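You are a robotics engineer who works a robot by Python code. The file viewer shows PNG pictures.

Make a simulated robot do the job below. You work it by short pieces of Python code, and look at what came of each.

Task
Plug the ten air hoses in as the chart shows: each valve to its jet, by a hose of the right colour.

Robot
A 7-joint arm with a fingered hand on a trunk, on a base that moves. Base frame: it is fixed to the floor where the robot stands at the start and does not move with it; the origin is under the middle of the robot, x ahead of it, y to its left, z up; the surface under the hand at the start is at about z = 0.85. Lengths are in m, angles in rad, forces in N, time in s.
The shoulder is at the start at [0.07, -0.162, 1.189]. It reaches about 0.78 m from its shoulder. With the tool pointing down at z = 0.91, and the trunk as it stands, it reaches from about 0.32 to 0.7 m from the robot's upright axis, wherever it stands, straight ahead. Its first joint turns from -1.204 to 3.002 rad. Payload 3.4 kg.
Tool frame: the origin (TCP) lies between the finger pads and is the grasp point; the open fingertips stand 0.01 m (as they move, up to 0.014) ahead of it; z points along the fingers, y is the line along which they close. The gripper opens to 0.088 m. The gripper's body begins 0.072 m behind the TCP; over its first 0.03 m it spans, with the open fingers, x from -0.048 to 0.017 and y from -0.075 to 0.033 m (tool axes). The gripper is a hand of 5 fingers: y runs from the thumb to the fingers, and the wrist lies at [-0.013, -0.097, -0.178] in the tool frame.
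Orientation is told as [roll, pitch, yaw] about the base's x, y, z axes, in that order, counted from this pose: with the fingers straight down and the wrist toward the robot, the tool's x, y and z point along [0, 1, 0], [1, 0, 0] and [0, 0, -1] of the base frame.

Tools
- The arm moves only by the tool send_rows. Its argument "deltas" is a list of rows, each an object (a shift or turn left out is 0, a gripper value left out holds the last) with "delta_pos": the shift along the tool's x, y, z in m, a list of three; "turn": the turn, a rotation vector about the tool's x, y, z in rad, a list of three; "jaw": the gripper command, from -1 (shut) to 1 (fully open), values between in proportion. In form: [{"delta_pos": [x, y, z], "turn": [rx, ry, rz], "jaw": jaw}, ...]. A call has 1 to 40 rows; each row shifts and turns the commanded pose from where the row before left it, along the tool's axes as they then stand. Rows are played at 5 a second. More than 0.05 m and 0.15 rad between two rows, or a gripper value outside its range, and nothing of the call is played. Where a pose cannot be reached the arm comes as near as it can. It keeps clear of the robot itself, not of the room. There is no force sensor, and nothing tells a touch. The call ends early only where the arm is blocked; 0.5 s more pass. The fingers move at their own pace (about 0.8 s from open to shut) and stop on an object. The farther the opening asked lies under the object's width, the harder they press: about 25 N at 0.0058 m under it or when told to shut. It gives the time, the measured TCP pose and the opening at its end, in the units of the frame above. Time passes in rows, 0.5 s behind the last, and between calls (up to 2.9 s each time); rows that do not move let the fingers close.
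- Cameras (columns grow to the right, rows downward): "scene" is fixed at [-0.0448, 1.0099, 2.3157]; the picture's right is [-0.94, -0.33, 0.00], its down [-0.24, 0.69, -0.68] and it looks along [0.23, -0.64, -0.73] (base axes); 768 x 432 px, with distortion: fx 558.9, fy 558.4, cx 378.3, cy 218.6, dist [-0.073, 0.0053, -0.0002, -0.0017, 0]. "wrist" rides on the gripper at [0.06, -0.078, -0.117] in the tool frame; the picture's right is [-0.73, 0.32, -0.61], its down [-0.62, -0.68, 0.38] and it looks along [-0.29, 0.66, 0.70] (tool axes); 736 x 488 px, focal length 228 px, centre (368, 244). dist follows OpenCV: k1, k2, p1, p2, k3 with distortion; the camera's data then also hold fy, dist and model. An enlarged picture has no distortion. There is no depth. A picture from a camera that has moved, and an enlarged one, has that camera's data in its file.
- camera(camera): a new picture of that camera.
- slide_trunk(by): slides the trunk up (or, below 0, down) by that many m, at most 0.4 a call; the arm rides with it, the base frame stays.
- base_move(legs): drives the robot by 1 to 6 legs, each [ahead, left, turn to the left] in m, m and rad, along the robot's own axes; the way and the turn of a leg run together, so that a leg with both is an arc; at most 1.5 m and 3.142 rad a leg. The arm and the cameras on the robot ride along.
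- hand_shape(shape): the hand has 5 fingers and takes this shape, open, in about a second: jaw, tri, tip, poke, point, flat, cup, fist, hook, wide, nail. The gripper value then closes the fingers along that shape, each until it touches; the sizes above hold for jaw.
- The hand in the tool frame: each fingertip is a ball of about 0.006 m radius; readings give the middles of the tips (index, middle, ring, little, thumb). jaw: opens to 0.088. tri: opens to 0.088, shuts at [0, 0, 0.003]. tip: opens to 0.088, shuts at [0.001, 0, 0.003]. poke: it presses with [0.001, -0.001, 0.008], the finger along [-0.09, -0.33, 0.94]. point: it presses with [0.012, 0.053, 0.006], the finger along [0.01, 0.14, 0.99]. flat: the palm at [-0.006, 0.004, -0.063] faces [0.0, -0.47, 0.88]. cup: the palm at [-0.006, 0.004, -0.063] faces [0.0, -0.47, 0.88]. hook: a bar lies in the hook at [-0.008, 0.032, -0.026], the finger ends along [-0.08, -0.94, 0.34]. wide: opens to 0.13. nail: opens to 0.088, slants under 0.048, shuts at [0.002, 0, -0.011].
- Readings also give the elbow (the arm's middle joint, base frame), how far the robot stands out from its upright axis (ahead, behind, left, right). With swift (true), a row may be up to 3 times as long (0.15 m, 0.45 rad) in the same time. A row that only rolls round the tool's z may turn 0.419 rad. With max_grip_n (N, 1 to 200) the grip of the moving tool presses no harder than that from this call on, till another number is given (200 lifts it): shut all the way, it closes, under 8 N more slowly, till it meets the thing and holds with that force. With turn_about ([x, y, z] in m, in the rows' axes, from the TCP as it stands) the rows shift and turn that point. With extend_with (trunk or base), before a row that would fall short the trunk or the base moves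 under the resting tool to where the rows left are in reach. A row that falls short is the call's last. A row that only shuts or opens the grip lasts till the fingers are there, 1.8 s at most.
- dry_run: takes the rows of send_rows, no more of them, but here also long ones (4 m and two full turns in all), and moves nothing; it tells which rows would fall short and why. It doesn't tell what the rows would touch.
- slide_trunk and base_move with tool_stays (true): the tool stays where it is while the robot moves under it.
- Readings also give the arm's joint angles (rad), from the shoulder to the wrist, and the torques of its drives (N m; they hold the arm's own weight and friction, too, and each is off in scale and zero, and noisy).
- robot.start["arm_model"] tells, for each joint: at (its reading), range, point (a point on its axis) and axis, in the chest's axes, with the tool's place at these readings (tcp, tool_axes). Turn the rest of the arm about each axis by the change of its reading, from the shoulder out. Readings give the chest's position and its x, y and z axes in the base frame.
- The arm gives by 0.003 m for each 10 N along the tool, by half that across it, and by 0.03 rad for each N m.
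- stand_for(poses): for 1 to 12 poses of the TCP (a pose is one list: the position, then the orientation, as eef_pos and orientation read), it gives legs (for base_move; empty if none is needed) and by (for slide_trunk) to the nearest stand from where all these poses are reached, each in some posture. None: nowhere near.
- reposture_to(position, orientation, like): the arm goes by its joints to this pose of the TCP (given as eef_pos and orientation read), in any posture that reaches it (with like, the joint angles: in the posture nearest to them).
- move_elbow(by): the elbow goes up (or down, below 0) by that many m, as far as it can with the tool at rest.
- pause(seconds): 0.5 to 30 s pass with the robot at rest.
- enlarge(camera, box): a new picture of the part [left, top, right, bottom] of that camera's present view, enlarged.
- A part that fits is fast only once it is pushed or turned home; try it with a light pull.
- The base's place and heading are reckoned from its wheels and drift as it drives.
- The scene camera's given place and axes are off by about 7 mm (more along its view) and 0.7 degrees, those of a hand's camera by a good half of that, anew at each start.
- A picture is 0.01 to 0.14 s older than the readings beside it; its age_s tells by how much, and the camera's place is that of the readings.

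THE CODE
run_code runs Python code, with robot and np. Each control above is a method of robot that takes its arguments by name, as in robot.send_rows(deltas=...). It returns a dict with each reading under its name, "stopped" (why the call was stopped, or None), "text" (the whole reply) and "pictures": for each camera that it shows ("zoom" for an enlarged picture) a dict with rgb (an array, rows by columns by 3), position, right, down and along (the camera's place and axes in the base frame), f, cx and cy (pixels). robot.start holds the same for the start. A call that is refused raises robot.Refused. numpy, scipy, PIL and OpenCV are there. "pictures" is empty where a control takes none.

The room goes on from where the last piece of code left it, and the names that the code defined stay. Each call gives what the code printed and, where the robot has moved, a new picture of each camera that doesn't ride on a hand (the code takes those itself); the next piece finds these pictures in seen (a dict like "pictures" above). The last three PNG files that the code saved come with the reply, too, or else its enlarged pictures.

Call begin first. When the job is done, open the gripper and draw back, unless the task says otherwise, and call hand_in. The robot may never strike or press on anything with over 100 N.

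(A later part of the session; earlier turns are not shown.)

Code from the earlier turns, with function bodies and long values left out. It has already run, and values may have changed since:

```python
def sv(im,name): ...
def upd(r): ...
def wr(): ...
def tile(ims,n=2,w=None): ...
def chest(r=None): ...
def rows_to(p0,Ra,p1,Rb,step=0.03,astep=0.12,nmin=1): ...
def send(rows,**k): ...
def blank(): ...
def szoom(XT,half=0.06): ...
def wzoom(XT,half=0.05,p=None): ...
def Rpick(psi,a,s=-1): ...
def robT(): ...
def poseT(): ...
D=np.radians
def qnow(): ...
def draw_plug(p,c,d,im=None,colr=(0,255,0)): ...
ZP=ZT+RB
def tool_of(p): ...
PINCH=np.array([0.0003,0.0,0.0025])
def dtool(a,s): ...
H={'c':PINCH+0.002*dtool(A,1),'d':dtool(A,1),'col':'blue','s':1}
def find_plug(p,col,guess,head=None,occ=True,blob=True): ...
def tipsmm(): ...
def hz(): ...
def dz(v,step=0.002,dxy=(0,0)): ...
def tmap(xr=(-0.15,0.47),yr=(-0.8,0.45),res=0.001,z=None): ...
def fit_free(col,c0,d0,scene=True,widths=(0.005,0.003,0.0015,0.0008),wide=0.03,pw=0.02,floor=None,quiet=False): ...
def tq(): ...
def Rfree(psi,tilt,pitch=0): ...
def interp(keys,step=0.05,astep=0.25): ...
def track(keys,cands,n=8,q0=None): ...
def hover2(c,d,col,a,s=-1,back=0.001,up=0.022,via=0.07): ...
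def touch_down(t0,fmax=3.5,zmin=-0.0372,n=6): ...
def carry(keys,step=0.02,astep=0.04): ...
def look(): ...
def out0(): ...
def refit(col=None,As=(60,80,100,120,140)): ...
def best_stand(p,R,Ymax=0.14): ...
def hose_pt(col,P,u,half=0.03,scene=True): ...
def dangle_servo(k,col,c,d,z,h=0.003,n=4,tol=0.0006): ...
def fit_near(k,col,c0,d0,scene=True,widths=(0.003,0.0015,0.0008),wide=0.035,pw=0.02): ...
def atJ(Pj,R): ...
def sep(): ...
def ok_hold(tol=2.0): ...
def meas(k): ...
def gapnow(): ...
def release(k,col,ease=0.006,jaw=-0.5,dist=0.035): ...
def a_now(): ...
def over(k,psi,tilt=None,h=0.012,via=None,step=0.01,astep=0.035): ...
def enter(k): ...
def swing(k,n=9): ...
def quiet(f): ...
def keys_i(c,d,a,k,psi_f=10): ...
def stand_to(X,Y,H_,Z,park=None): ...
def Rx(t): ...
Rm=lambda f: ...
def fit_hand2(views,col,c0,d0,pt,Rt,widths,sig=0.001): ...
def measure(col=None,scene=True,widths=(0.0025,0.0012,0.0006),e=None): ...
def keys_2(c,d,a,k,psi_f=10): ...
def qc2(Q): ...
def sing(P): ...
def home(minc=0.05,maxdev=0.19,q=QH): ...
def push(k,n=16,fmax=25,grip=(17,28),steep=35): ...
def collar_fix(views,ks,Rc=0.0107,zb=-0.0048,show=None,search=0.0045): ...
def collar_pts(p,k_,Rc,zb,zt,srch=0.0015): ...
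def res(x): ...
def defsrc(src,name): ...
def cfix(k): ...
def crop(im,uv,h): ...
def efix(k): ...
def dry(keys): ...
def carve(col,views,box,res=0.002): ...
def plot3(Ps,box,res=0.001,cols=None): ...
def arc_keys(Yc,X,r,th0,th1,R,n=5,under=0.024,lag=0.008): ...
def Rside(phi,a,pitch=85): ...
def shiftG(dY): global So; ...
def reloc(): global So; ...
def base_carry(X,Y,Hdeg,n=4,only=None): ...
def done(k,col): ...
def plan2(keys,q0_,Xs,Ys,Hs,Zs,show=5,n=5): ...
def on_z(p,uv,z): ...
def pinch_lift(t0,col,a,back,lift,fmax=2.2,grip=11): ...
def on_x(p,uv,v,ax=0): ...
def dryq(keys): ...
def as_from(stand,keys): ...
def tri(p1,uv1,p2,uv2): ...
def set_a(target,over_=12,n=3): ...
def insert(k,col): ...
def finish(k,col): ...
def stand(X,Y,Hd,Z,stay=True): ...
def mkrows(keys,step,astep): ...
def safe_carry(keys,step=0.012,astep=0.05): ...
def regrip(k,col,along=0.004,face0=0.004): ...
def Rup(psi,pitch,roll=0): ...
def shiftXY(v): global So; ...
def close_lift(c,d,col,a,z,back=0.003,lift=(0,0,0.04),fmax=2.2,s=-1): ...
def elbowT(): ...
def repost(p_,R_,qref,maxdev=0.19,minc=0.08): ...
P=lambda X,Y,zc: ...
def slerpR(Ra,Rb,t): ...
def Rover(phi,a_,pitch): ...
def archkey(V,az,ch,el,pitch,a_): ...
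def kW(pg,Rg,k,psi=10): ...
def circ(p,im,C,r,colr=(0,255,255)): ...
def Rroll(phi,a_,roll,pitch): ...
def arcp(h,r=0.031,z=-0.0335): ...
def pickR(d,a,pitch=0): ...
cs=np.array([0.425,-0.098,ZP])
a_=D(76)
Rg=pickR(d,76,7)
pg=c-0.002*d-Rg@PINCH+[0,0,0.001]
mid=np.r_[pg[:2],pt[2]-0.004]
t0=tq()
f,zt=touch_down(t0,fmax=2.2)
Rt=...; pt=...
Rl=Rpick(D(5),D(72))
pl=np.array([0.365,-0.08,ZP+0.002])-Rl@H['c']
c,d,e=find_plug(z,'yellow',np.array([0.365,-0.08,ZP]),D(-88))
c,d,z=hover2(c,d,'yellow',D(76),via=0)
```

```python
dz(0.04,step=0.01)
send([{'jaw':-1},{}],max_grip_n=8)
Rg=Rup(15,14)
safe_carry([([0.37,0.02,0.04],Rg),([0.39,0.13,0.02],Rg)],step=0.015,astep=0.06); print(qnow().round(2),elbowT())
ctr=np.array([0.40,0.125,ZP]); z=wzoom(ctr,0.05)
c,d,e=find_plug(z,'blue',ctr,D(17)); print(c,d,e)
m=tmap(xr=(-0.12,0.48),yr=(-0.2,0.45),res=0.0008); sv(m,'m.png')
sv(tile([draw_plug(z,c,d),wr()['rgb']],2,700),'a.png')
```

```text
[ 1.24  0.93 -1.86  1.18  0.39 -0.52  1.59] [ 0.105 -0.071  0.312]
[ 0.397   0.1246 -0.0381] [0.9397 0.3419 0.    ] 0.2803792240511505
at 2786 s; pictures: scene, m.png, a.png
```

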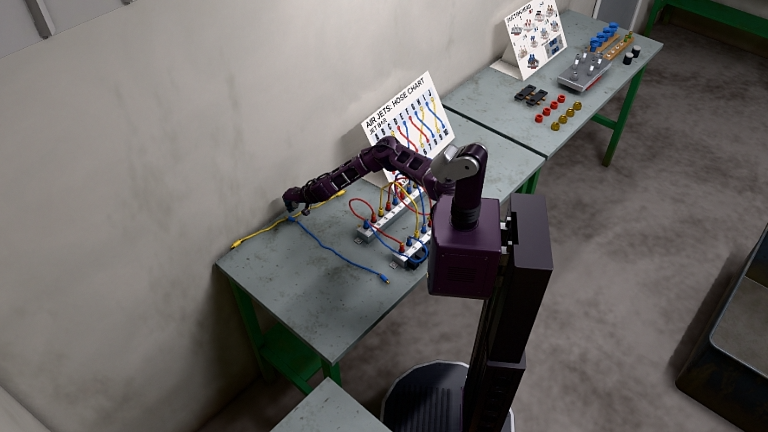

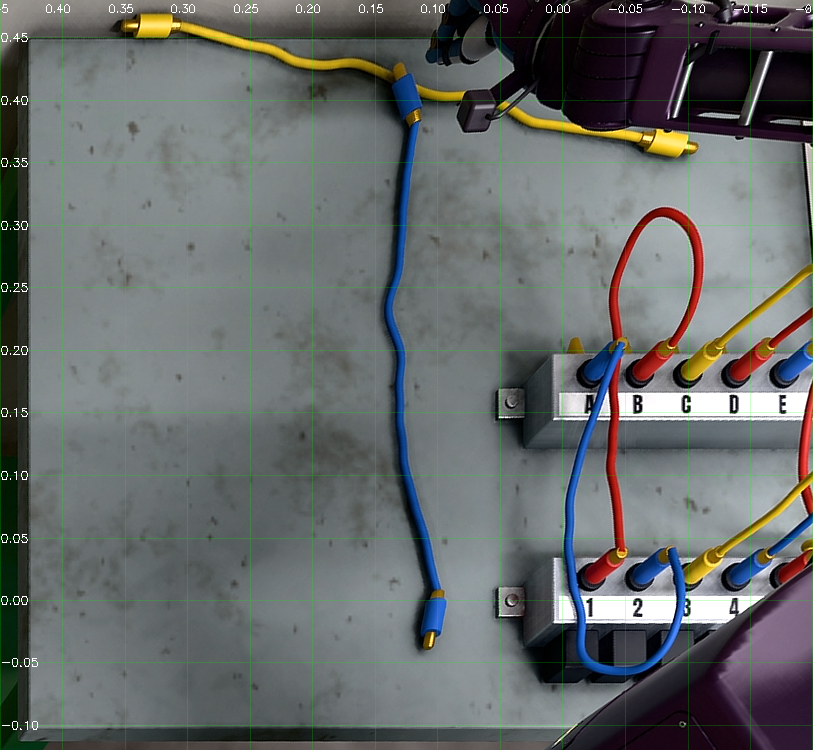

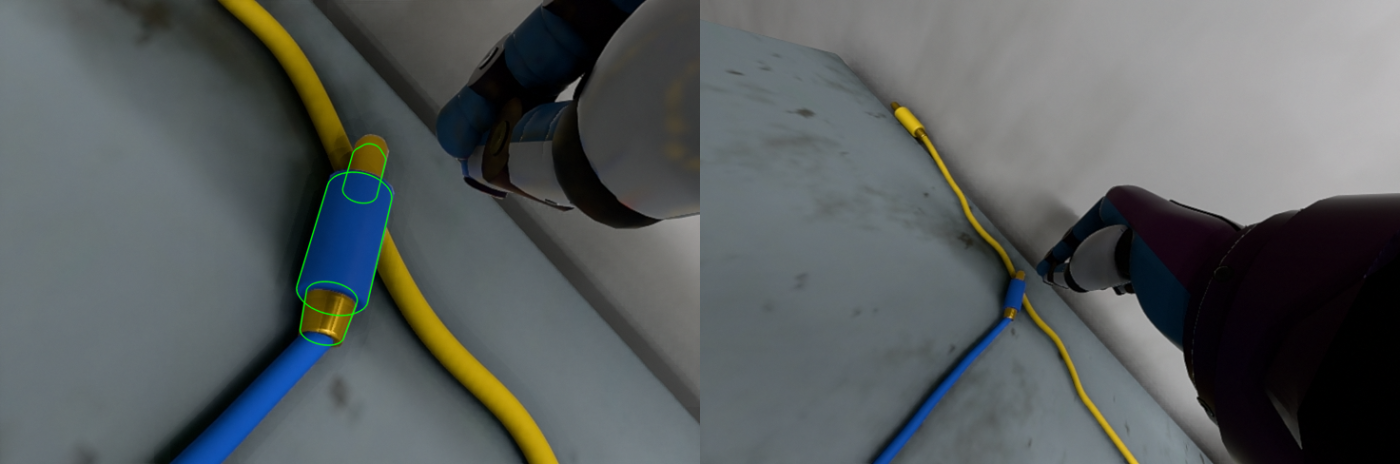

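```python
safe_carry([([0.39,0.27,0.03],Rup(5,16))],step=0.015,astep=0.06); print(qnow().round(2))
c,d,z,ims=fit_free('yellow',[0.457,0.325,-0.04],[0,1,0],wide=0.04)
v1=wzoom(np.array([0.44,0.25,-0.04]),0.07); v2=szoom(np.array([0.44,0.25,-0.04]),0.08)
L=carve([v1,v2],'yellow',((0.40,0.475),(0.17,0.30),(-0.05,-0.03))); print(L.round(4))
sv(tile(ims+[v1['rgb'],v2['rgb']],2,700),'a.png')
```

```text
[ 1.24  0.49 -1.78  0.85  0.48 -0.79  1.62]
free plug [ 0.4719  0.3223 -0.0535] [0.001 1.    0.014] fit 0.37 low -15.6
[[ 0.4393  0.205  -0.05    0.001 ]
 [ 0.4382  0.21   -0.0488  0.0021]
 [ 0.4399  0.215  -0.0482  0.0024]
 [ 0.4413  0.22   -0.047   0.002 ]
 [ 0.4434  0.225  -0.047   0.0018]
 [ 0.4402  0.23   -0.0422  0.0014]
 [ 0.446   0.24   -0.0454  0.0014]
 [ 0.4505  0.245  -0.0489  0.0014]
 [ 0.4513  0.25   -0.0482  0.0021]
 [ 0.4528  0.255  -0.0483  0.002 ]
 [ 0.4543  0.26   -0.0482  0.002 ]
 [ 0.4566  0.265  -0.0488  0.0021]
 [ 0.4574  0.27   -0.0481  0.002 ]
 [ 0.4589  0.275  -0.0482  0.002 ]
 [ 0.4604  0.28   -0.0483  0.0021]
 [ 0.4623  0.285  -0.0487  0.0023]
 [ 0.4627  0.29   -0.0476  0.0021]
 [ 0.4639  0.295  -0.0475  0.002 ]]
at 2794 s; pictures: scene, a.png
```

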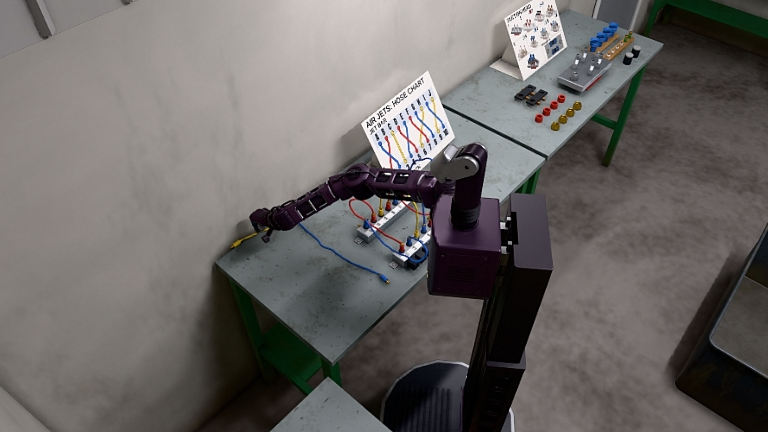

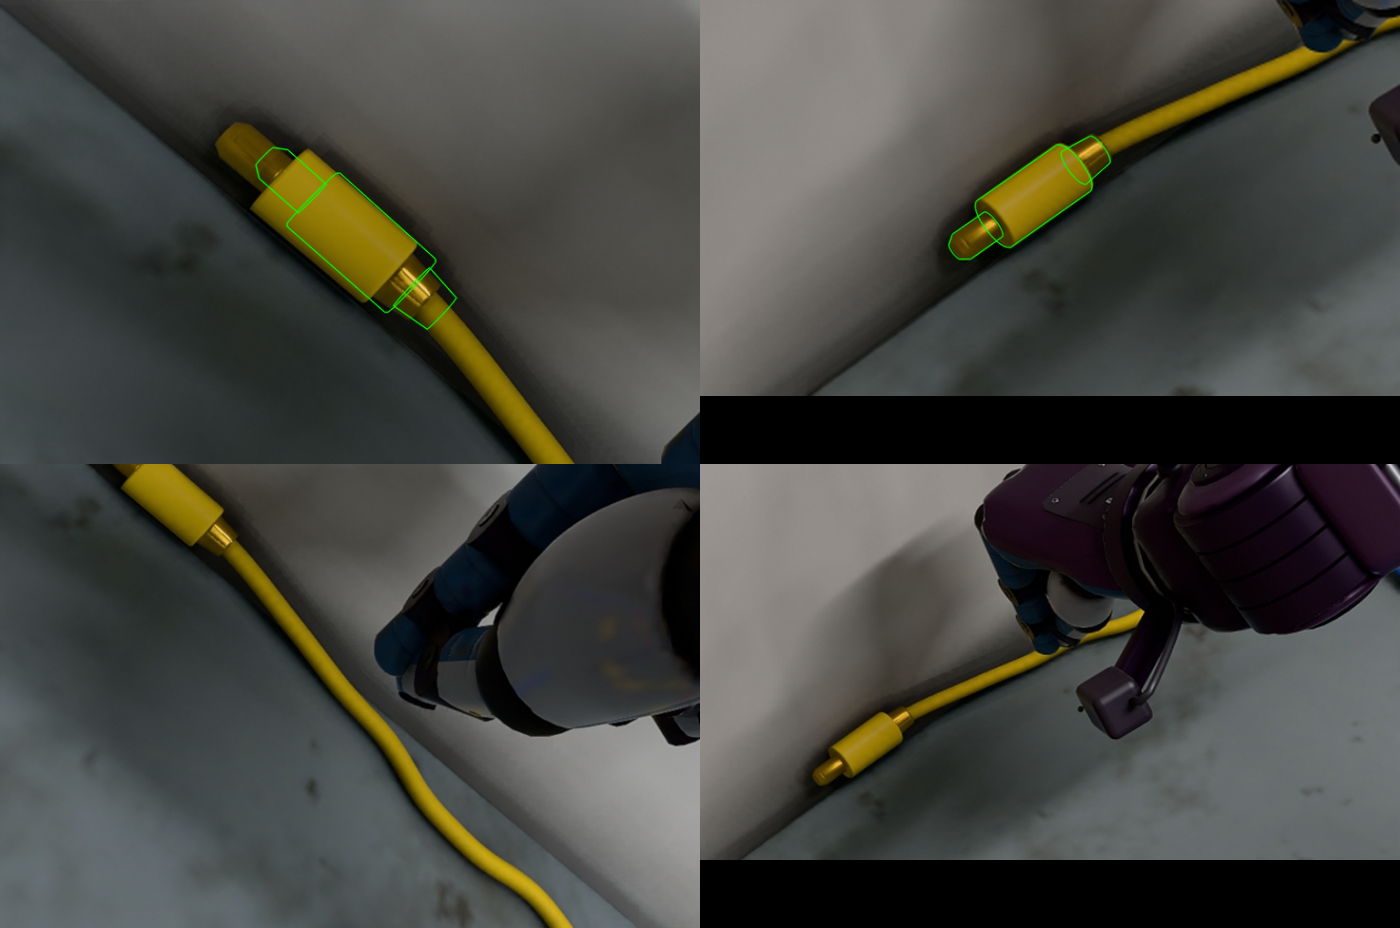

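```python
col0=np.array([0.377,0.117]); Rg=Rup(10,12)
keys=[(arcp(62,0.034,0.01),Rg),(arcp(62,0.034,-0.0275),Rg)]+[(arcp(h,0.033,-0.0275),Rg) for h in (50,35,20,5)]+[(arcp(h,0.031,-0.03),Rg) for h in (-10,-25)]+[(arcp(h,0.03,-0.0325),Rg) for h in (-40,-55)]+[(arcp(-55,0.03,-0.0325)+[-0.018,-0.004,0],Rg)]
safe_carry(keys[:1],step=0.015,astep=0.06); safe_carry(keys[1:],step=0.005)
dz(0.05,step=0.01)
sv(tile([wr()['rgb'],szoom(np.array([0.38,0.12,-0.04]),0.12)['rgb']],2,800),'a.png')
```

```text
at 2807 s; pictures: scene, a.png
```

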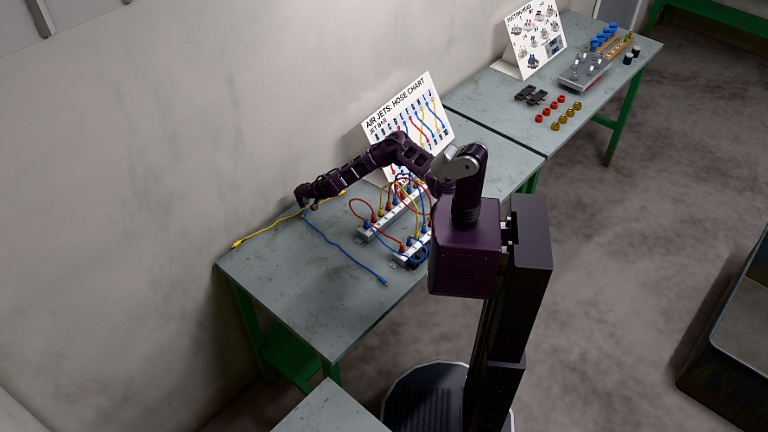

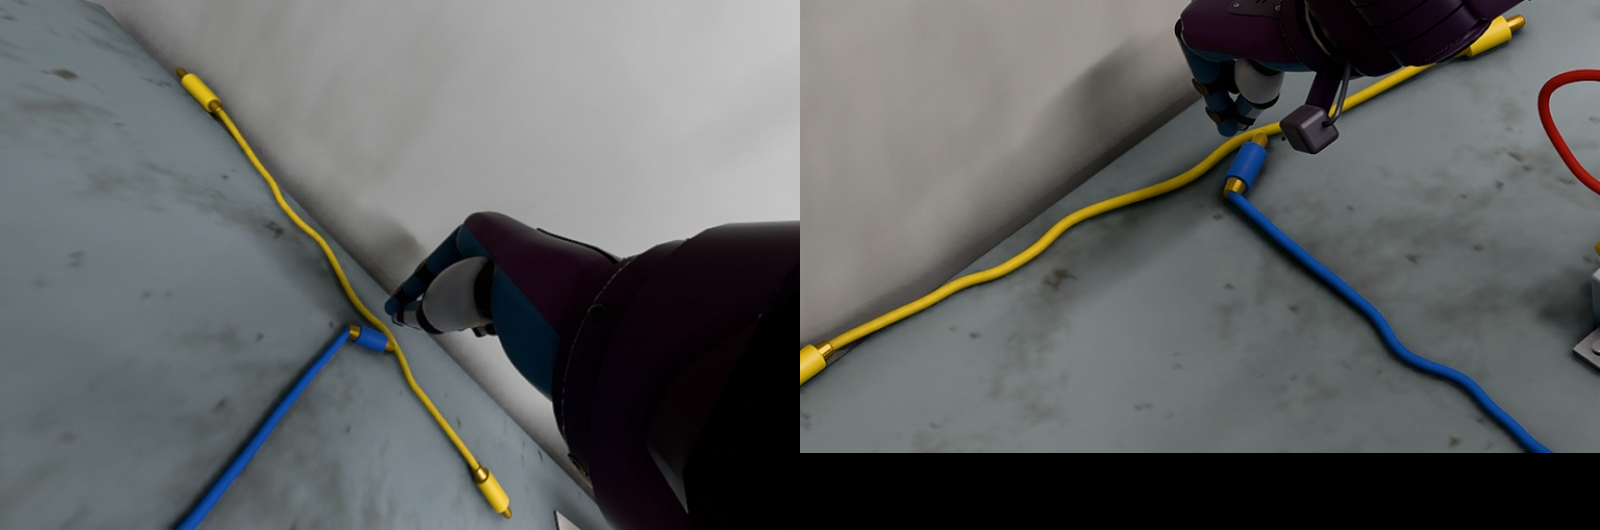

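```python
keysY=[([0.34,-0.03,0.02],Rpick(D(-22),D(62))),([0.30,0.07,0.035],Rpick(D(-40),D(68))),([0.21,0.15,0.03],Rpick(D(-62),D(76))),([0.10,0.22,0.01],Rpick(D(-75),D(80))),([0.06,0.27,0.02],Rside(10,78,85))]
r=robT(); sc,w,QS=track(keysY,[np.r_[r,z] for z in (1.28,1.35,1.42)],5,q0=qnow()); print(sc,w); print(QS[::5,1].round(2))
c_,Q_=plan2(keysY,qnow(),(-0.45,-0.39,-0.335),(-0.05,0.02,0.09,0.14),(0,18,36,51),(1.3,1.37,1.44)); print(Q_[::5].round(2))
send([{'jaw':-0.5}],max_grip_n=11)
c=np.array([0.365,-0.086,ZP]); d=np.array([-0.19,-0.98,0])
safe_carry([([0.36,-0.06,0.04],Rpick(D(-5),D(70)))],step=0.015,astep=0.06)
c,d,z=hover2(c,d,'yellow',D(68),via=0)
sv(tile([draw_plug(z,c,d),wr()['rgb']],2,700),'a.png')
```

```text
[28.2507  8.74   40.    ] [20.      5.8875 20.    ]
[[ 1.13  0.78 -1.92  0.85  0.89 -1.13  1.4 ]
 [ 1.36  0.5  -2.23  1.04  1.39 -1.41  2.19]
 [ 1.47  0.32 -2.4   1.43  1.7  -1.14  2.93]
 [ 0.86  0.91 -1.68  1.62  1.71 -0.39  2.13]]
[-0.34  0.14] 51 1.44 score 7.11 worst 4.91 [ 0.66  0.76 -1.82  0.2   1.26 -0.68  1.19] [-0.09  0.79 -0.59  1.17  2.3  -0.66  0.99]
[-0.34  0.09] 51 1.44 score 7.24 worst 4.94 [ 0.72  0.69 -1.81  0.2   1.19 -0.77  1.23] [ 0.06  0.75 -0.73  1.15  2.28 -0.59  1.08]
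[-0.34  0.02] 51 1.37 score 8.43 worst 5.52 [ 1.03  0.93 -1.9   0.87  0.96 -1.12  1.53] [ 0.28  0.88 -0.97  1.44  2.04 -0.4   1.58]
[-0.34  0.09] 36 1.37 score 8.52 worst 5.80 [ 1.08  0.73 -1.91  0.75  0.89 -1.08  1.4 ] [ 0.47  0.82 -1.22  1.42  2.1  -0.49  1.48]
[-0.34  0.14] 36 1.37 score 8.63 worst 6.06 [ 1.07  0.83 -1.93  0.8   0.89 -1.01  1.4 ] [ 0.36  0.92 -1.14  1.47  2.2  -0.52  1.33]
[[ 0.66  0.76 -1.82  0.2   1.26 -0.68  1.19]
 [ 1.01  0.83 -2.06  1.    1.25 -1.21  2.24]
 [ 1.1   0.75 -2.18  1.43  1.36 -1.07  3.  ]
 [ 0.09  0.99 -0.99  1.37  2.14 -0.39  1.4 ]]
plug [ 0.3644 -0.0854 -0.0381] [-0.256 -0.967  0.   ] 0.11 q [ 1.23  1.02 -1.98  1.03  0.83 -0.89  1.31]
at 2814 s; pictures: scene, a.png
```

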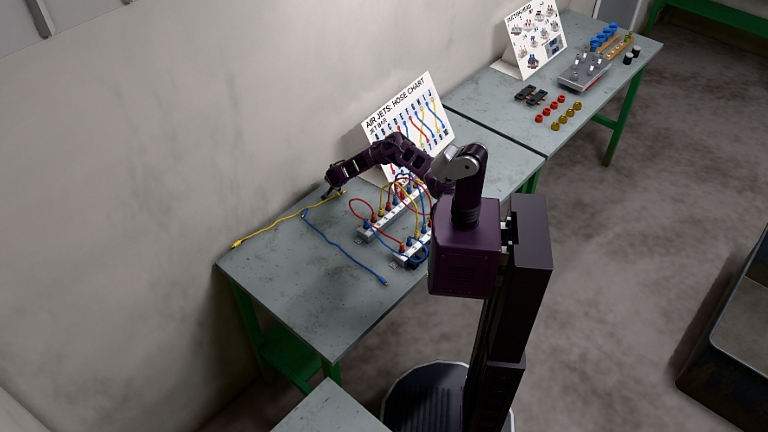

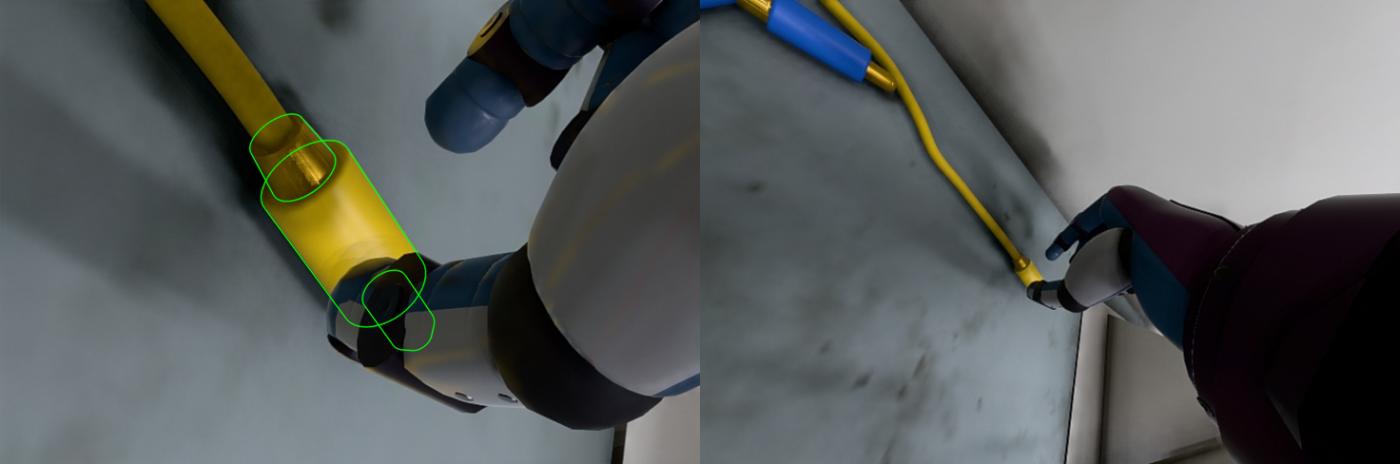

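```python
close_lift(c,d,'yellow',D(68),z,back=0.002,lift=(-0.008,0.008,0.03),fmax=3.0)
send([{'jaw':-1}],max_grip_n=15)
safe_carry([([0.335,-0.035,0.025],Rpick(D(-22),D(64)))],step=0.008,astep=0.04)
look(); print(out0(),a_now(),qnow().round(2))
sv(tile([H['ims'][0],wr()['rgb'],szoom(np.array([0.33,0.17,-0.02]),0.22)['rgb']],2,800),'a.png')
```

```text
z -0.0298 fz -0.2
 z -0.0309 fz -0.3
 z -0.0327 fz -0.0
 z -0.0339 fz -0.7
 z -0.0351 fz 0.8
 z -0.0352 fz 3.1
[[0.2, 12.0, 4.2], [-7.6, -2.8, -40.1], [-0.4, -12.1, 3.4]]
plug [ 0.3578 -0.0758 -0.006 ] [-0.24 -0.97  0.04] err 0.09 | tool [-0.1 -0.5  2.5] [-0.94  0.02  0.34] a 70 out -0.1 along 0.3 sh [0. 0. 0.] 
(np.float64(0.4), np.float64(0.9))
plug [ 0.3352 -0.0369  0.023 ] [-0.35 -0.93  0.13] err 0.09 | tool [ 0.1 -0.   2.5] [-0.95  0.02  0.32] a 71 out -0.0 along 0.2 sh [0. 0. 0.] 
(np.float64(-0.0), np.float64(0.2)) 71.46461929343204 [ 1.35  0.98 -1.96  1.21  0.87 -1.28  1.44]
at 2825 s; pictures: scene, a.png
```

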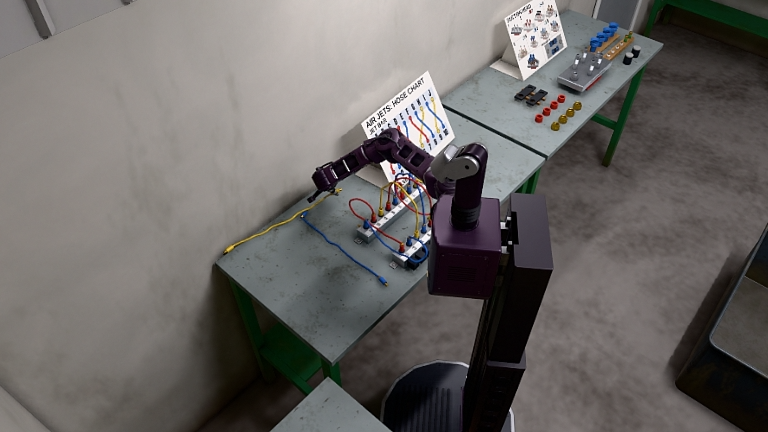

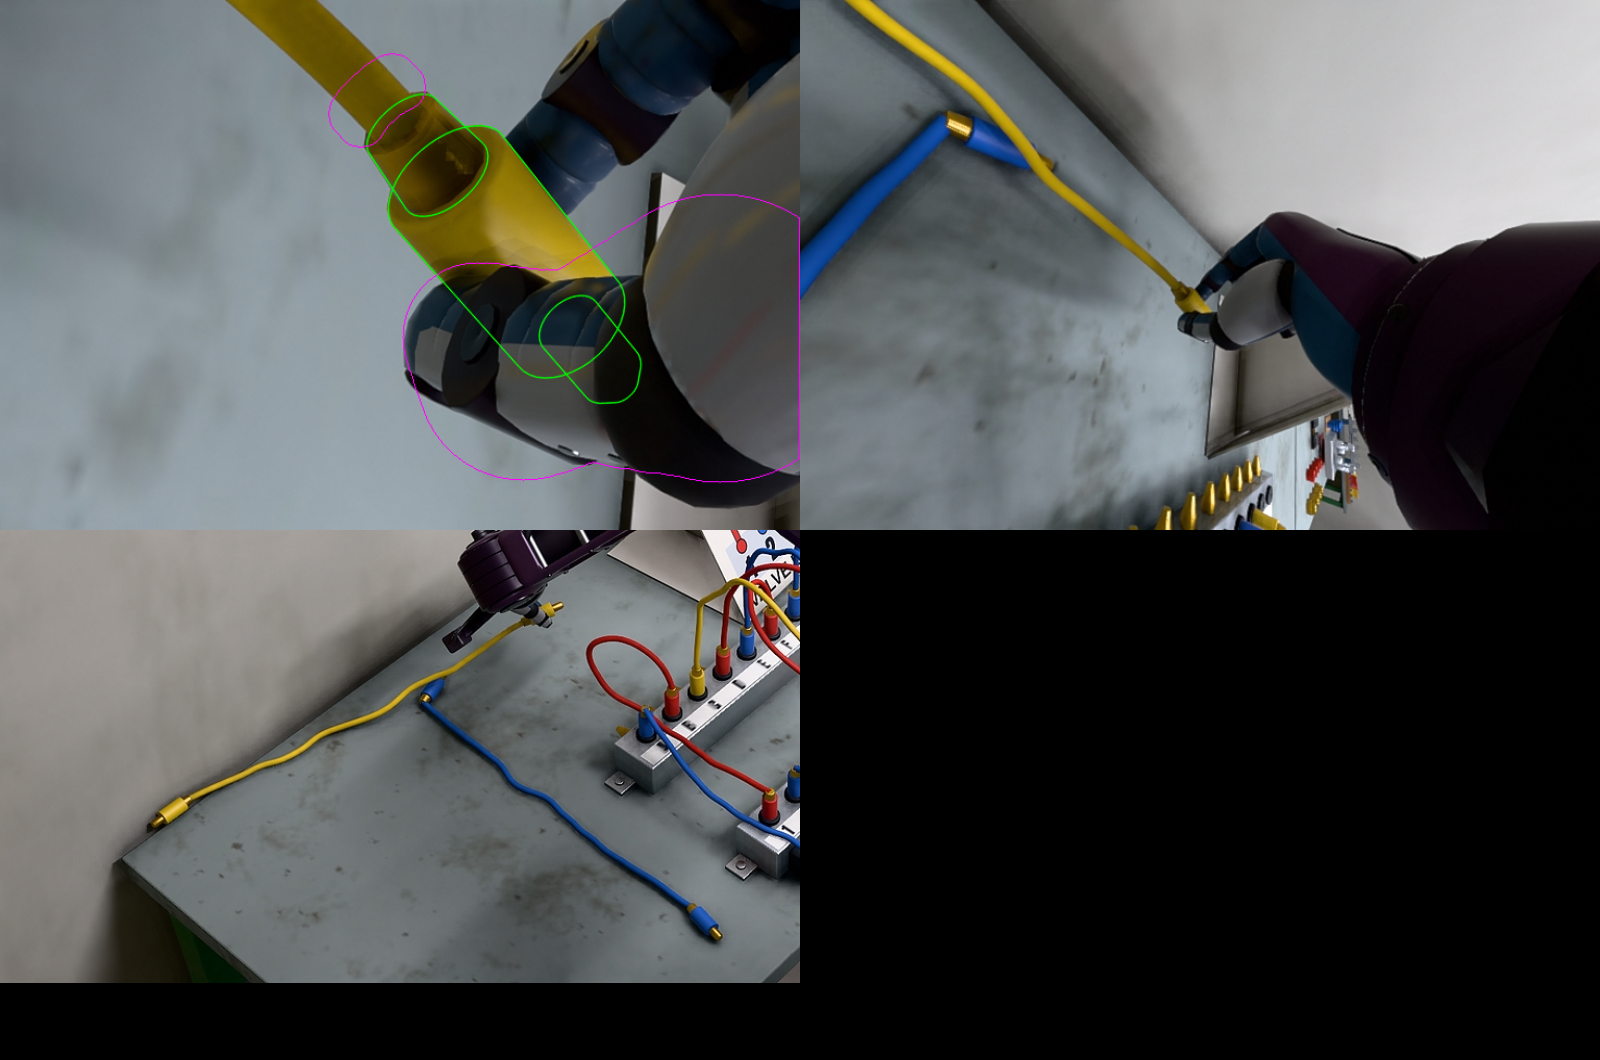

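```python
keysY=[([0.335,-0.035,0.025],Rpick(D(-22),D(64))),([0.30,0.01,0.10],Rpick(D(-27),D(66))),([0.25,0.06,0.125],Rpick(D(-36),D(68))),([0.18,0.11,0.09],Rpick(D(-46),D(70))),([0.10,0.17,0.03],Rpick(D(-58),D(78))),([0.05,0.25,0.0],Rpick(D(-70),D(84))),([0.05,0.29,0.03],Rside(12,78,85))]
r=robT(); Zs=(1.28,1.33,1.38,1.44); sc,w,QS=track(keysY,[np.r_[r,z] for z in Zs],5,q0=qnow()); print(sc,w)
for i in range(4): print(Zs[i]); print(QS[::5,i].round(2))
c_,Q_=plan2(keysY,qnow(),(-0.45,-0.39,-0.335),(-0.05,0.02,0.09,0.14),(0,18,36,51),(1.3,1.37,1.44)); print(Q_[::5].round(2)); blank()
```

```text
[33.0681 30.3344 29.2233 23.8012] [20. 20. 20. 20.]
1.28
[[ 1.35  0.98 -1.96  1.21  0.87 -1.28  1.44]
 [ 1.95  0.66 -2.57  1.7   1.48 -1.41  2.16]
 [ 1.64  0.26 -2.42  1.67  1.68 -1.39  3.  ]
 [ 1.5   0.76 -2.16  1.94  1.29 -0.76  3.  ]]
1.33
[[ 1.23  0.89 -1.97  1.05  0.88 -1.17  1.47]
 [ 1.76  0.67 -2.49  1.61  1.38 -1.41  2.19]
 [ 1.51  0.22 -2.44  1.53  1.63 -1.34  2.99]
 [ 1.21  0.77 -1.93  1.81  1.19 -0.83  2.95]]
1.38
[[ 1.09  0.76 -1.97  0.79  0.92 -1.03  1.45]
 [ 1.57  0.67 -2.38  1.5   1.28 -1.41  2.19]
 [ 1.35  0.2  -2.4   1.36  1.55 -1.34  2.95]
 [ 1.12  0.69 -1.97  1.66  1.16 -0.72  2.91]]
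1.44
[[ 0.92  0.55 -2.03  0.39  1.09 -0.84  1.37]
 [ 1.34  0.63 -2.23  1.31  1.18 -1.4   2.16]
 [ 1.13  0.17 -2.28  1.08  1.42 -1.35  2.84]
 [ 0.96  0.61 -1.9   1.42  1.18 -0.64  2.78]]
[-0.39  0.09] 51 1.44 score 23.21 worst 20.00 [ 0.85  0.88 -2.26  0.53  1.4  -0.67  1.46] [ 0.22  0.71 -0.74  0.95  2.24 -0.76  1.08]
[-0.39  0.14] 51 1.44 score 23.24 worst 20.00 [ 0.8   0.95 -2.36  0.53  1.56 -0.54  1.4 ] [ 0.11  0.79 -0.68  0.99  2.33 -0.79  0.99]
[-0.39  0.09] 36 1.37 score 23.80 worst 20.00 [ 1.11  0.68 -2.09  0.56  1.13 -0.92  1.3 ] [ 0.56  0.73 -1.13  1.22  2.1  -0.69  1.43]
[-0.34  0.09] 36 1.44 score 23.87 worst 20.00 [ 0.91  0.53 -1.98  0.33  1.07 -0.84  1.33] [ 0.39  0.58 -1.06  1.07  2.09 -0.64  1.25]
[-0.34  0.02] 51 1.44 score 24.65 worst 20.00 [ 0.84  0.69 -1.91  0.39  1.13 -0.88  1.41] [ 0.31  0.65 -0.96  1.09  2.2  -0.51  1.26]
[[ 0.85  0.88 -2.26  0.53  1.4  -0.67  1.46]
 [ 1.27  0.95 -2.17  1.22  1.18 -1.3   2.05]
 [ 1.08  0.53 -2.15  1.12  1.37 -1.32  2.79]
 [ 0.82  0.9  -1.72  1.39  1.33 -0.57  2.58]]
at 2825 s; pictures: n.png
```

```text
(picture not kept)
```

```python
upd(robot.slide_trunk(by=float(1.39-chest()[0][2]),tool_stays=True)); print(qnow().round(2),poseT()[0].round(3))
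kk1=[([0.30,0.005,0.10],Rpick(D(-20),D(66)))]
print(dryq(kk1)); safe_carry(kk1,step=0.008,astep=0.04); print(qnow().round(2))
upd(robot.slide_trunk(by=float(1.45-chest()[0][2]),tool_stays=True)); print(qnow().round(2),poseT()[0].round(3))
look(); print(out0(),a_now())
kk2=[([0.25,0.06,0.12],Rpick(D(-24),D(68))),([0.18,0.11,0.085],Rpick(D(-34),D(70))),([0.10,0.17,0.03],Rpick(D(-48),D(76)))]
print(dryq(kk2))
sv(tile([H['ims'][0],wr()['rgb'],szoom(np.array([0.33,0.17,0.02]),0.22)['rgb']],2,800),'a.png')
```

```text
[ 1.07  0.73 -1.97  0.74  0.92 -1.01  1.45] [ 0.335 -0.035  0.026]
(True, 'every row is in reach')
[ 1.31  0.94 -2.    1.33  0.82 -1.3   1.61]
[ 1.15  0.81 -1.99  1.1   0.81 -1.16  1.64] [0.302 0.004 0.1  ]
plug [0.3026 0.0027 0.0972] [-0.29 -0.92  0.27] err 0.13 | tool [-0.7  1.1  3.5] [-0.99  0.03  0.14] a 82 out 0.9 along 1.2 sh [0. 0. 0.] 
(np.float64(-0.6), np.float64(0.2)) 81.6866523613212
(True, 'every row is in reach')
at 2833 s; pictures: scene, a.png
```

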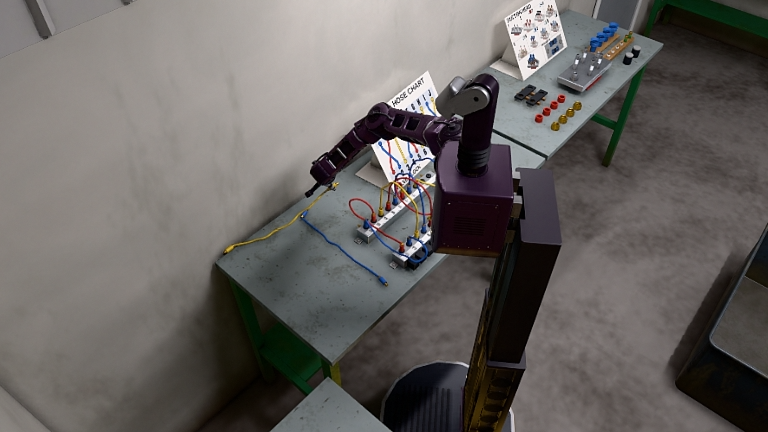

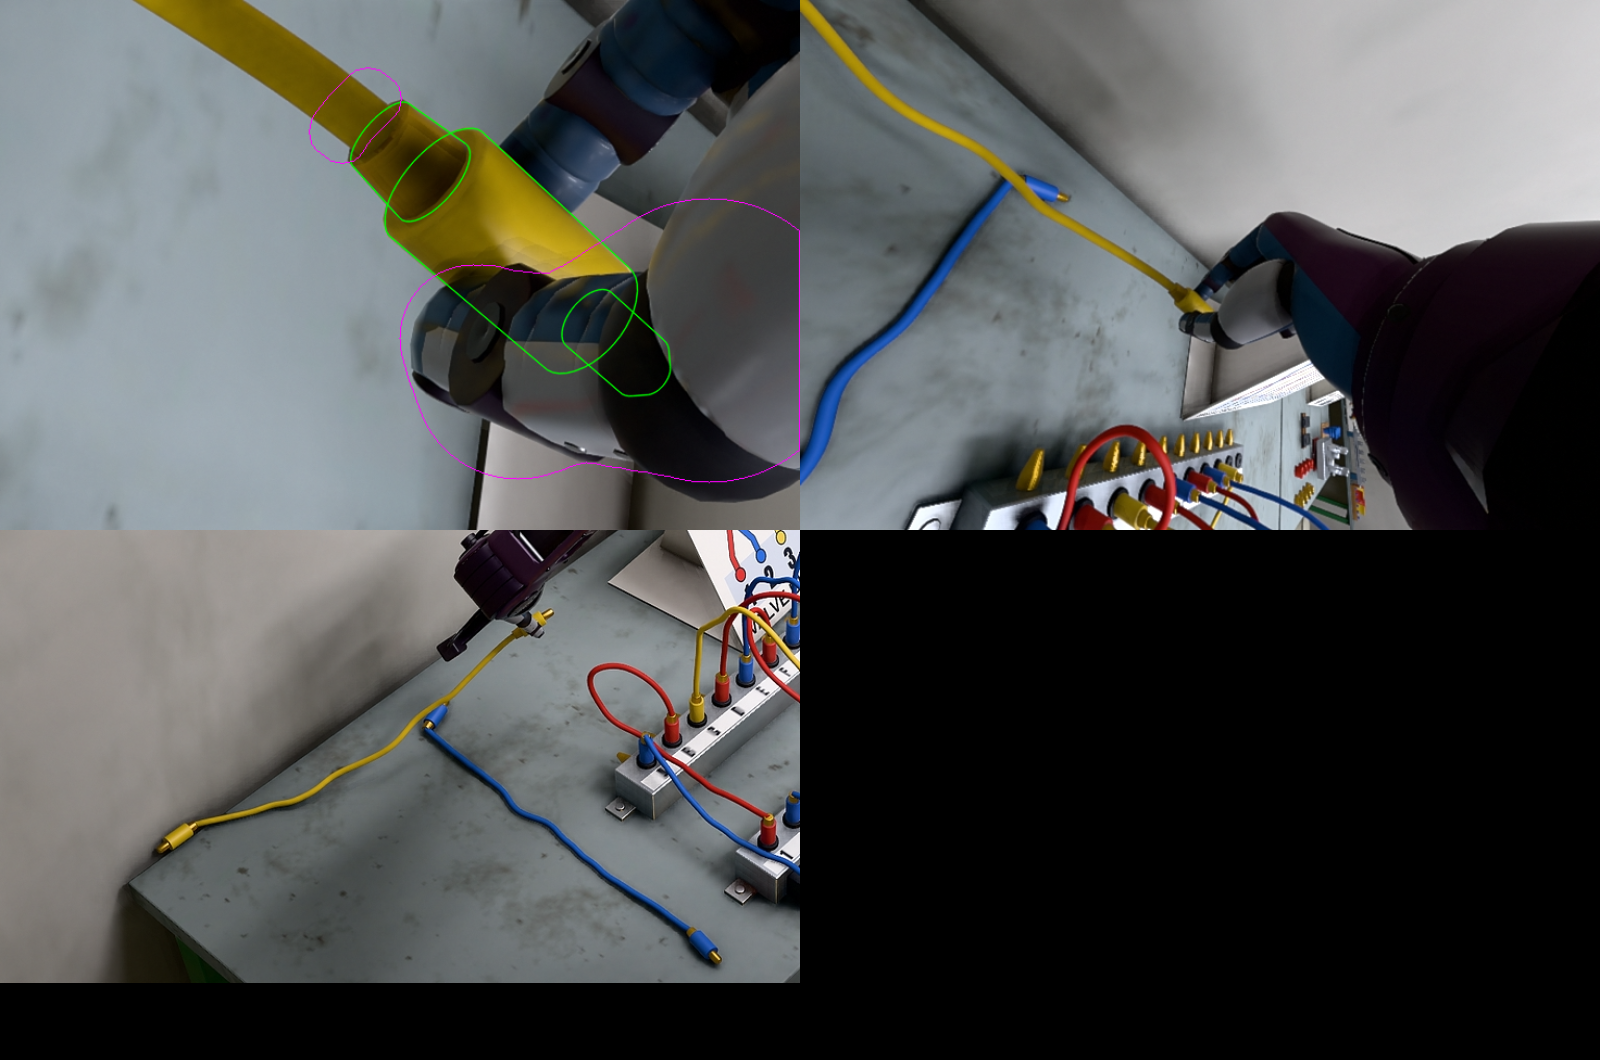

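```python
kk2=[([0.25,0.06,0.125],Rpick(D(-24),D(68))),([0.18,0.11,0.095],Rpick(D(-34),D(70))),([0.10,0.17,0.03],Rpick(D(-48),D(76)))]
safe_carry(kk2,step=0.008,astep=0.04); print(qnow().round(2))
look(); print(out0(),a_now())
sv(tile([H['ims'][0],wr()['rgb'],szoom(np.array([0.25,0.22,0.0]),0.22)['rgb']],2,800),'a.png')
```

```text
[ 1.13  0.32 -2.23  1.22  1.2  -1.38  2.62]
plug [0.101  0.1699 0.0286] [-0.72 -0.66  0.23] err 0.11 | tool [-0.6  0.5  2.8] [-1.    0.01  0.02] a 89 out 0.3 along 0.9 sh [0. 0. 0.] 
(np.float64(-0.4), np.float64(0.5)) 88.82057054754615
at 2841 s; pictures: scene, a.png
```

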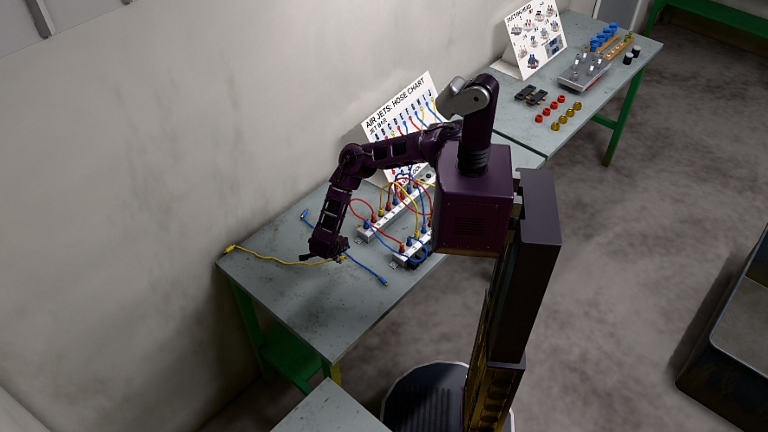

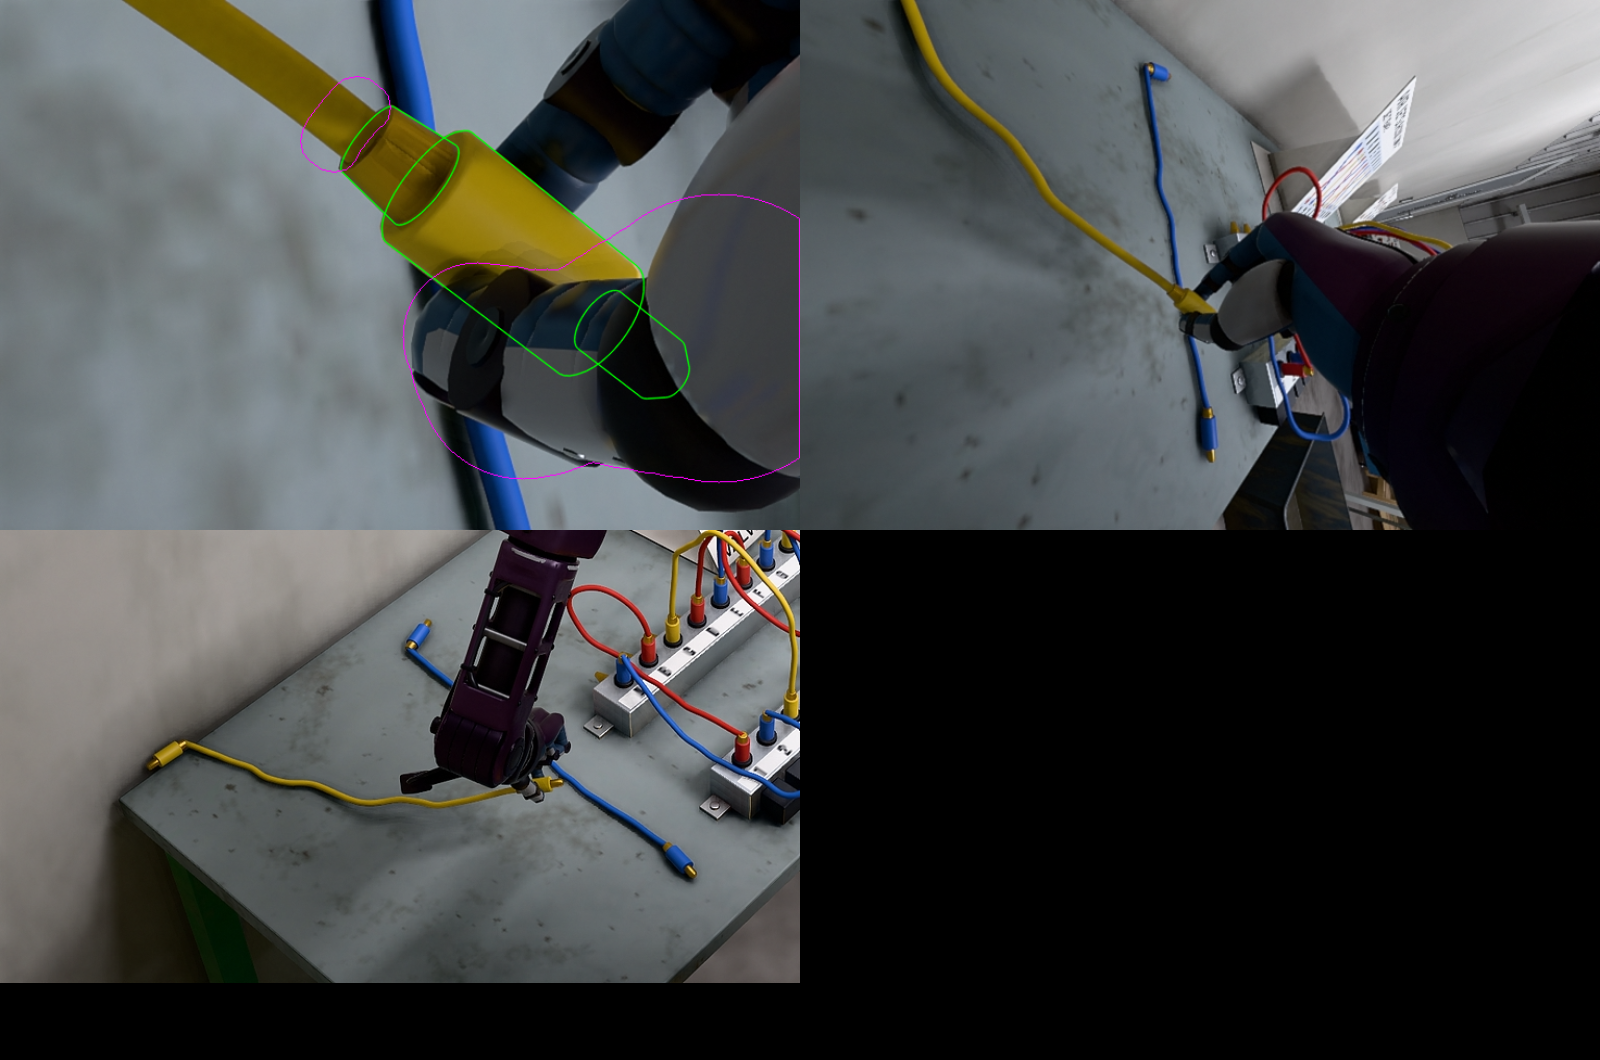

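```python
print(np.abs(Rroll(194,70,-90,85)-Rside(14,70,85)).max())
kk=[([0.07,0.22,0.01],Rroll(212,84,-20,95)),([0.05,0.27,0.015],Rroll(200,78,-55,95)),([0.04,0.30,0.03],Rside(12,66,92))]
print(dryq(kk))
r=robT(); sc,w,QS=track([poseT()]+kk,[np.r_[r,z] for z in (1.38,1.45)],5,q0=qnow()); print(sc,w); print(QS[::3,1].round(2))
safe_carry(kk,step=0.008,astep=0.04); print(qnow().round(2),elbowT())
look(); print(out0(),a_now())
sv(tile([H['ims'][0],wr()['rgb'],szoom(np.array([0.22,0.27,0.0]),0.22)['rgb']],2,800),'a.png')
```

```text
3.3306690738754696e-16
(True, 'every row is in reach')
[6.8157 5.342 ] [5.0887 3.9474]
[[ 1.13  0.32 -2.23  1.23  1.2  -1.39  2.62]
 [ 1.03  0.46 -1.98  1.22  1.38 -0.99  2.52]
 [ 0.76  0.56 -1.59  1.05  1.89 -0.75  1.78]]
[ 0.57  0.38 -1.16  0.6   2.22 -1.01  1.02] [-0.001  0.03   0.315]
plug [0.0378 0.3011 0.0265] [-0.92 -0.4   0.03] err 0.07 | tool [-0.3  0.2  3.1] [-0.98  0.    0.22] a 77 out 0.5 along 0.8 sh [0. 0. 0.] 
(np.float64(0.2), np.float64(0.5)) 77.49761418498828
at 2853 s; pictures: scene, a.png
```

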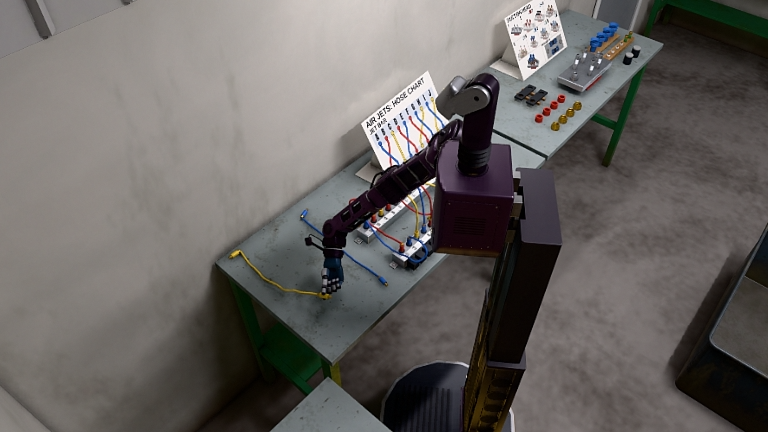

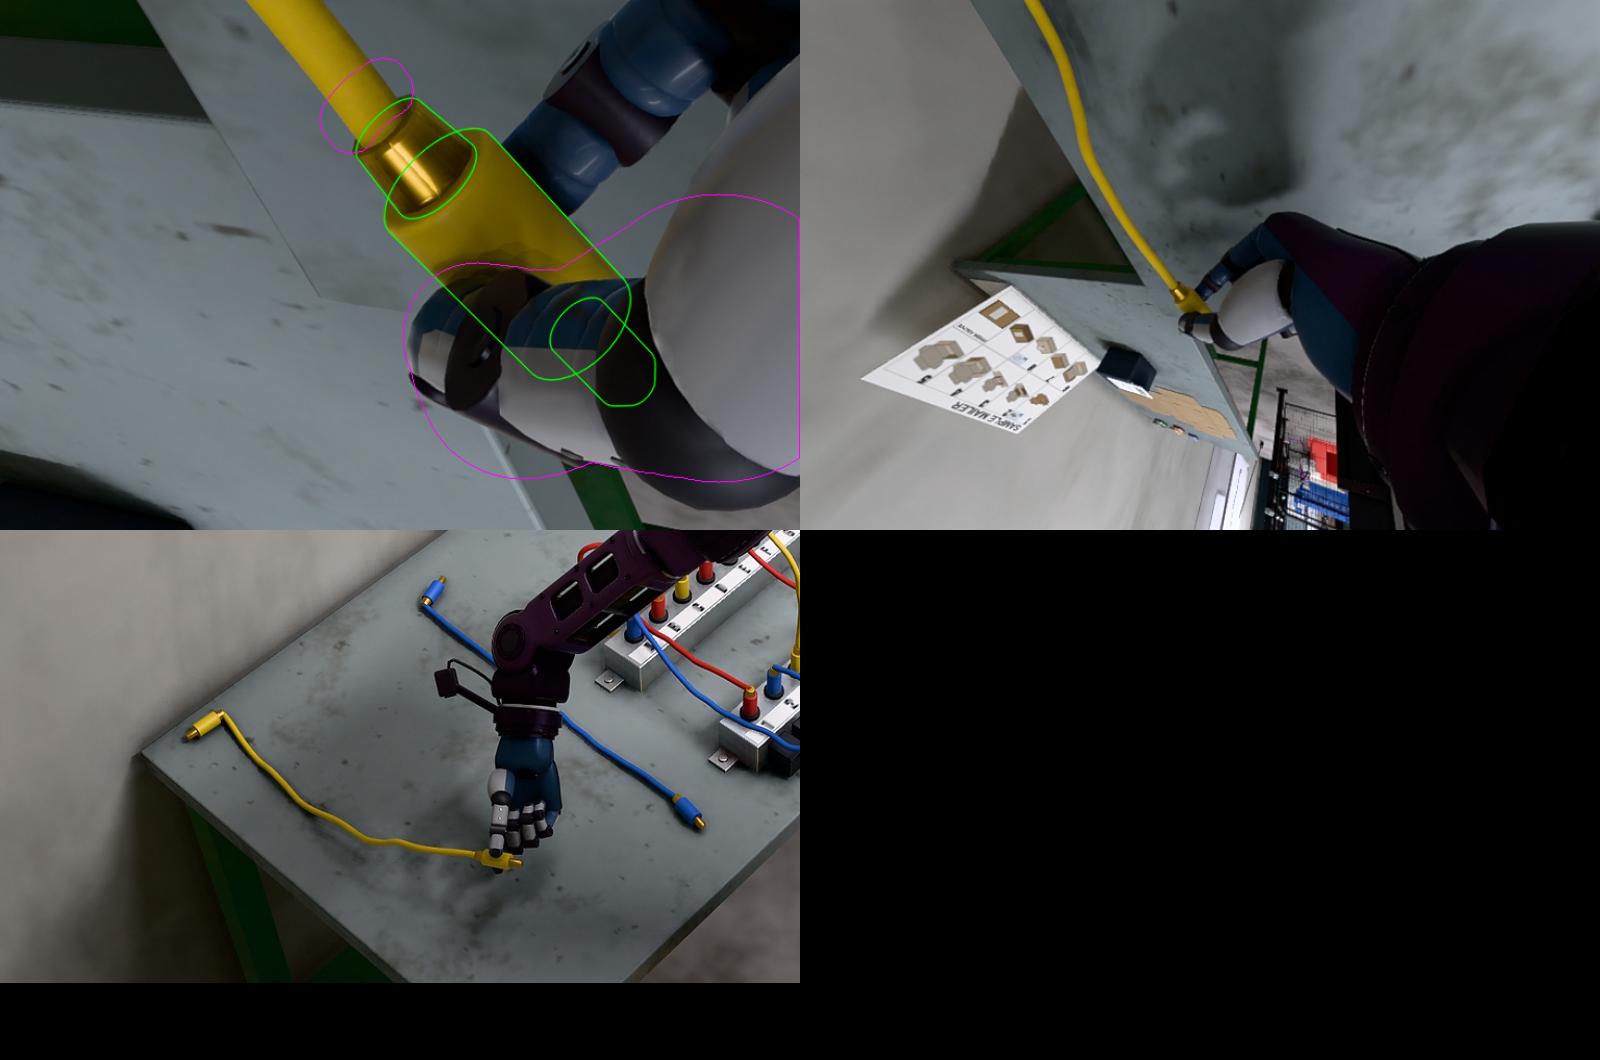

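```python
kk=[([0.10,0.30,0.18],Rside(18,75,100)),([0.18,0.30,0.34],Rside(8,75,105)),([0.24,0.28,0.47],Rside(-10,75,105))]
print(dryq(kk))
r=robT(); sc,w,QS=track([poseT()]+kk+[([0.23,0.22,0.63],Rside(-35,75,105))],[np.r_[r,1.45]],5,q0=qnow()); print(sc,w); print(QS[::4,0].round(2))
safe_carry(kk,step=0.012,astep=0.04); print(qnow().round(2),elbowT())
look(); print(out0(),a_now())
sv(tile([H['ims'][0],wr()['rgb']],2,800),'a.png')
```

```text
(True, 'every row is in reach')
[22.5596] [20.]
[[ 0.57  0.39 -1.16  0.6   2.22 -1.02  1.03]
 [ 0.77  0.74 -1.22  1.19  2.21 -1.05  1.61]
 [ 1.11  0.92 -1.28  1.32  2.35 -1.12  1.98]
 [ 1.53  1.16 -1.38  1.59  2.26 -0.95  2.59]]
[ 1.34  1.05 -1.22  1.46  2.24 -1.05  2.45] [ 0.103 -0.098  0.523]
plug [0.2409 0.2862 0.4707] [-0.92  0.27  0.28] err 0.13 | tool [-0.4  0.6  3.8] [-0.93 -0.03  0.36] a 69 out 0.9 along 1.1 sh [0. 0. 0.] 
(np.float64(0.3), np.float64(0.4)) 69.14025125001386
at 2866 s; pictures: scene, a.png
```

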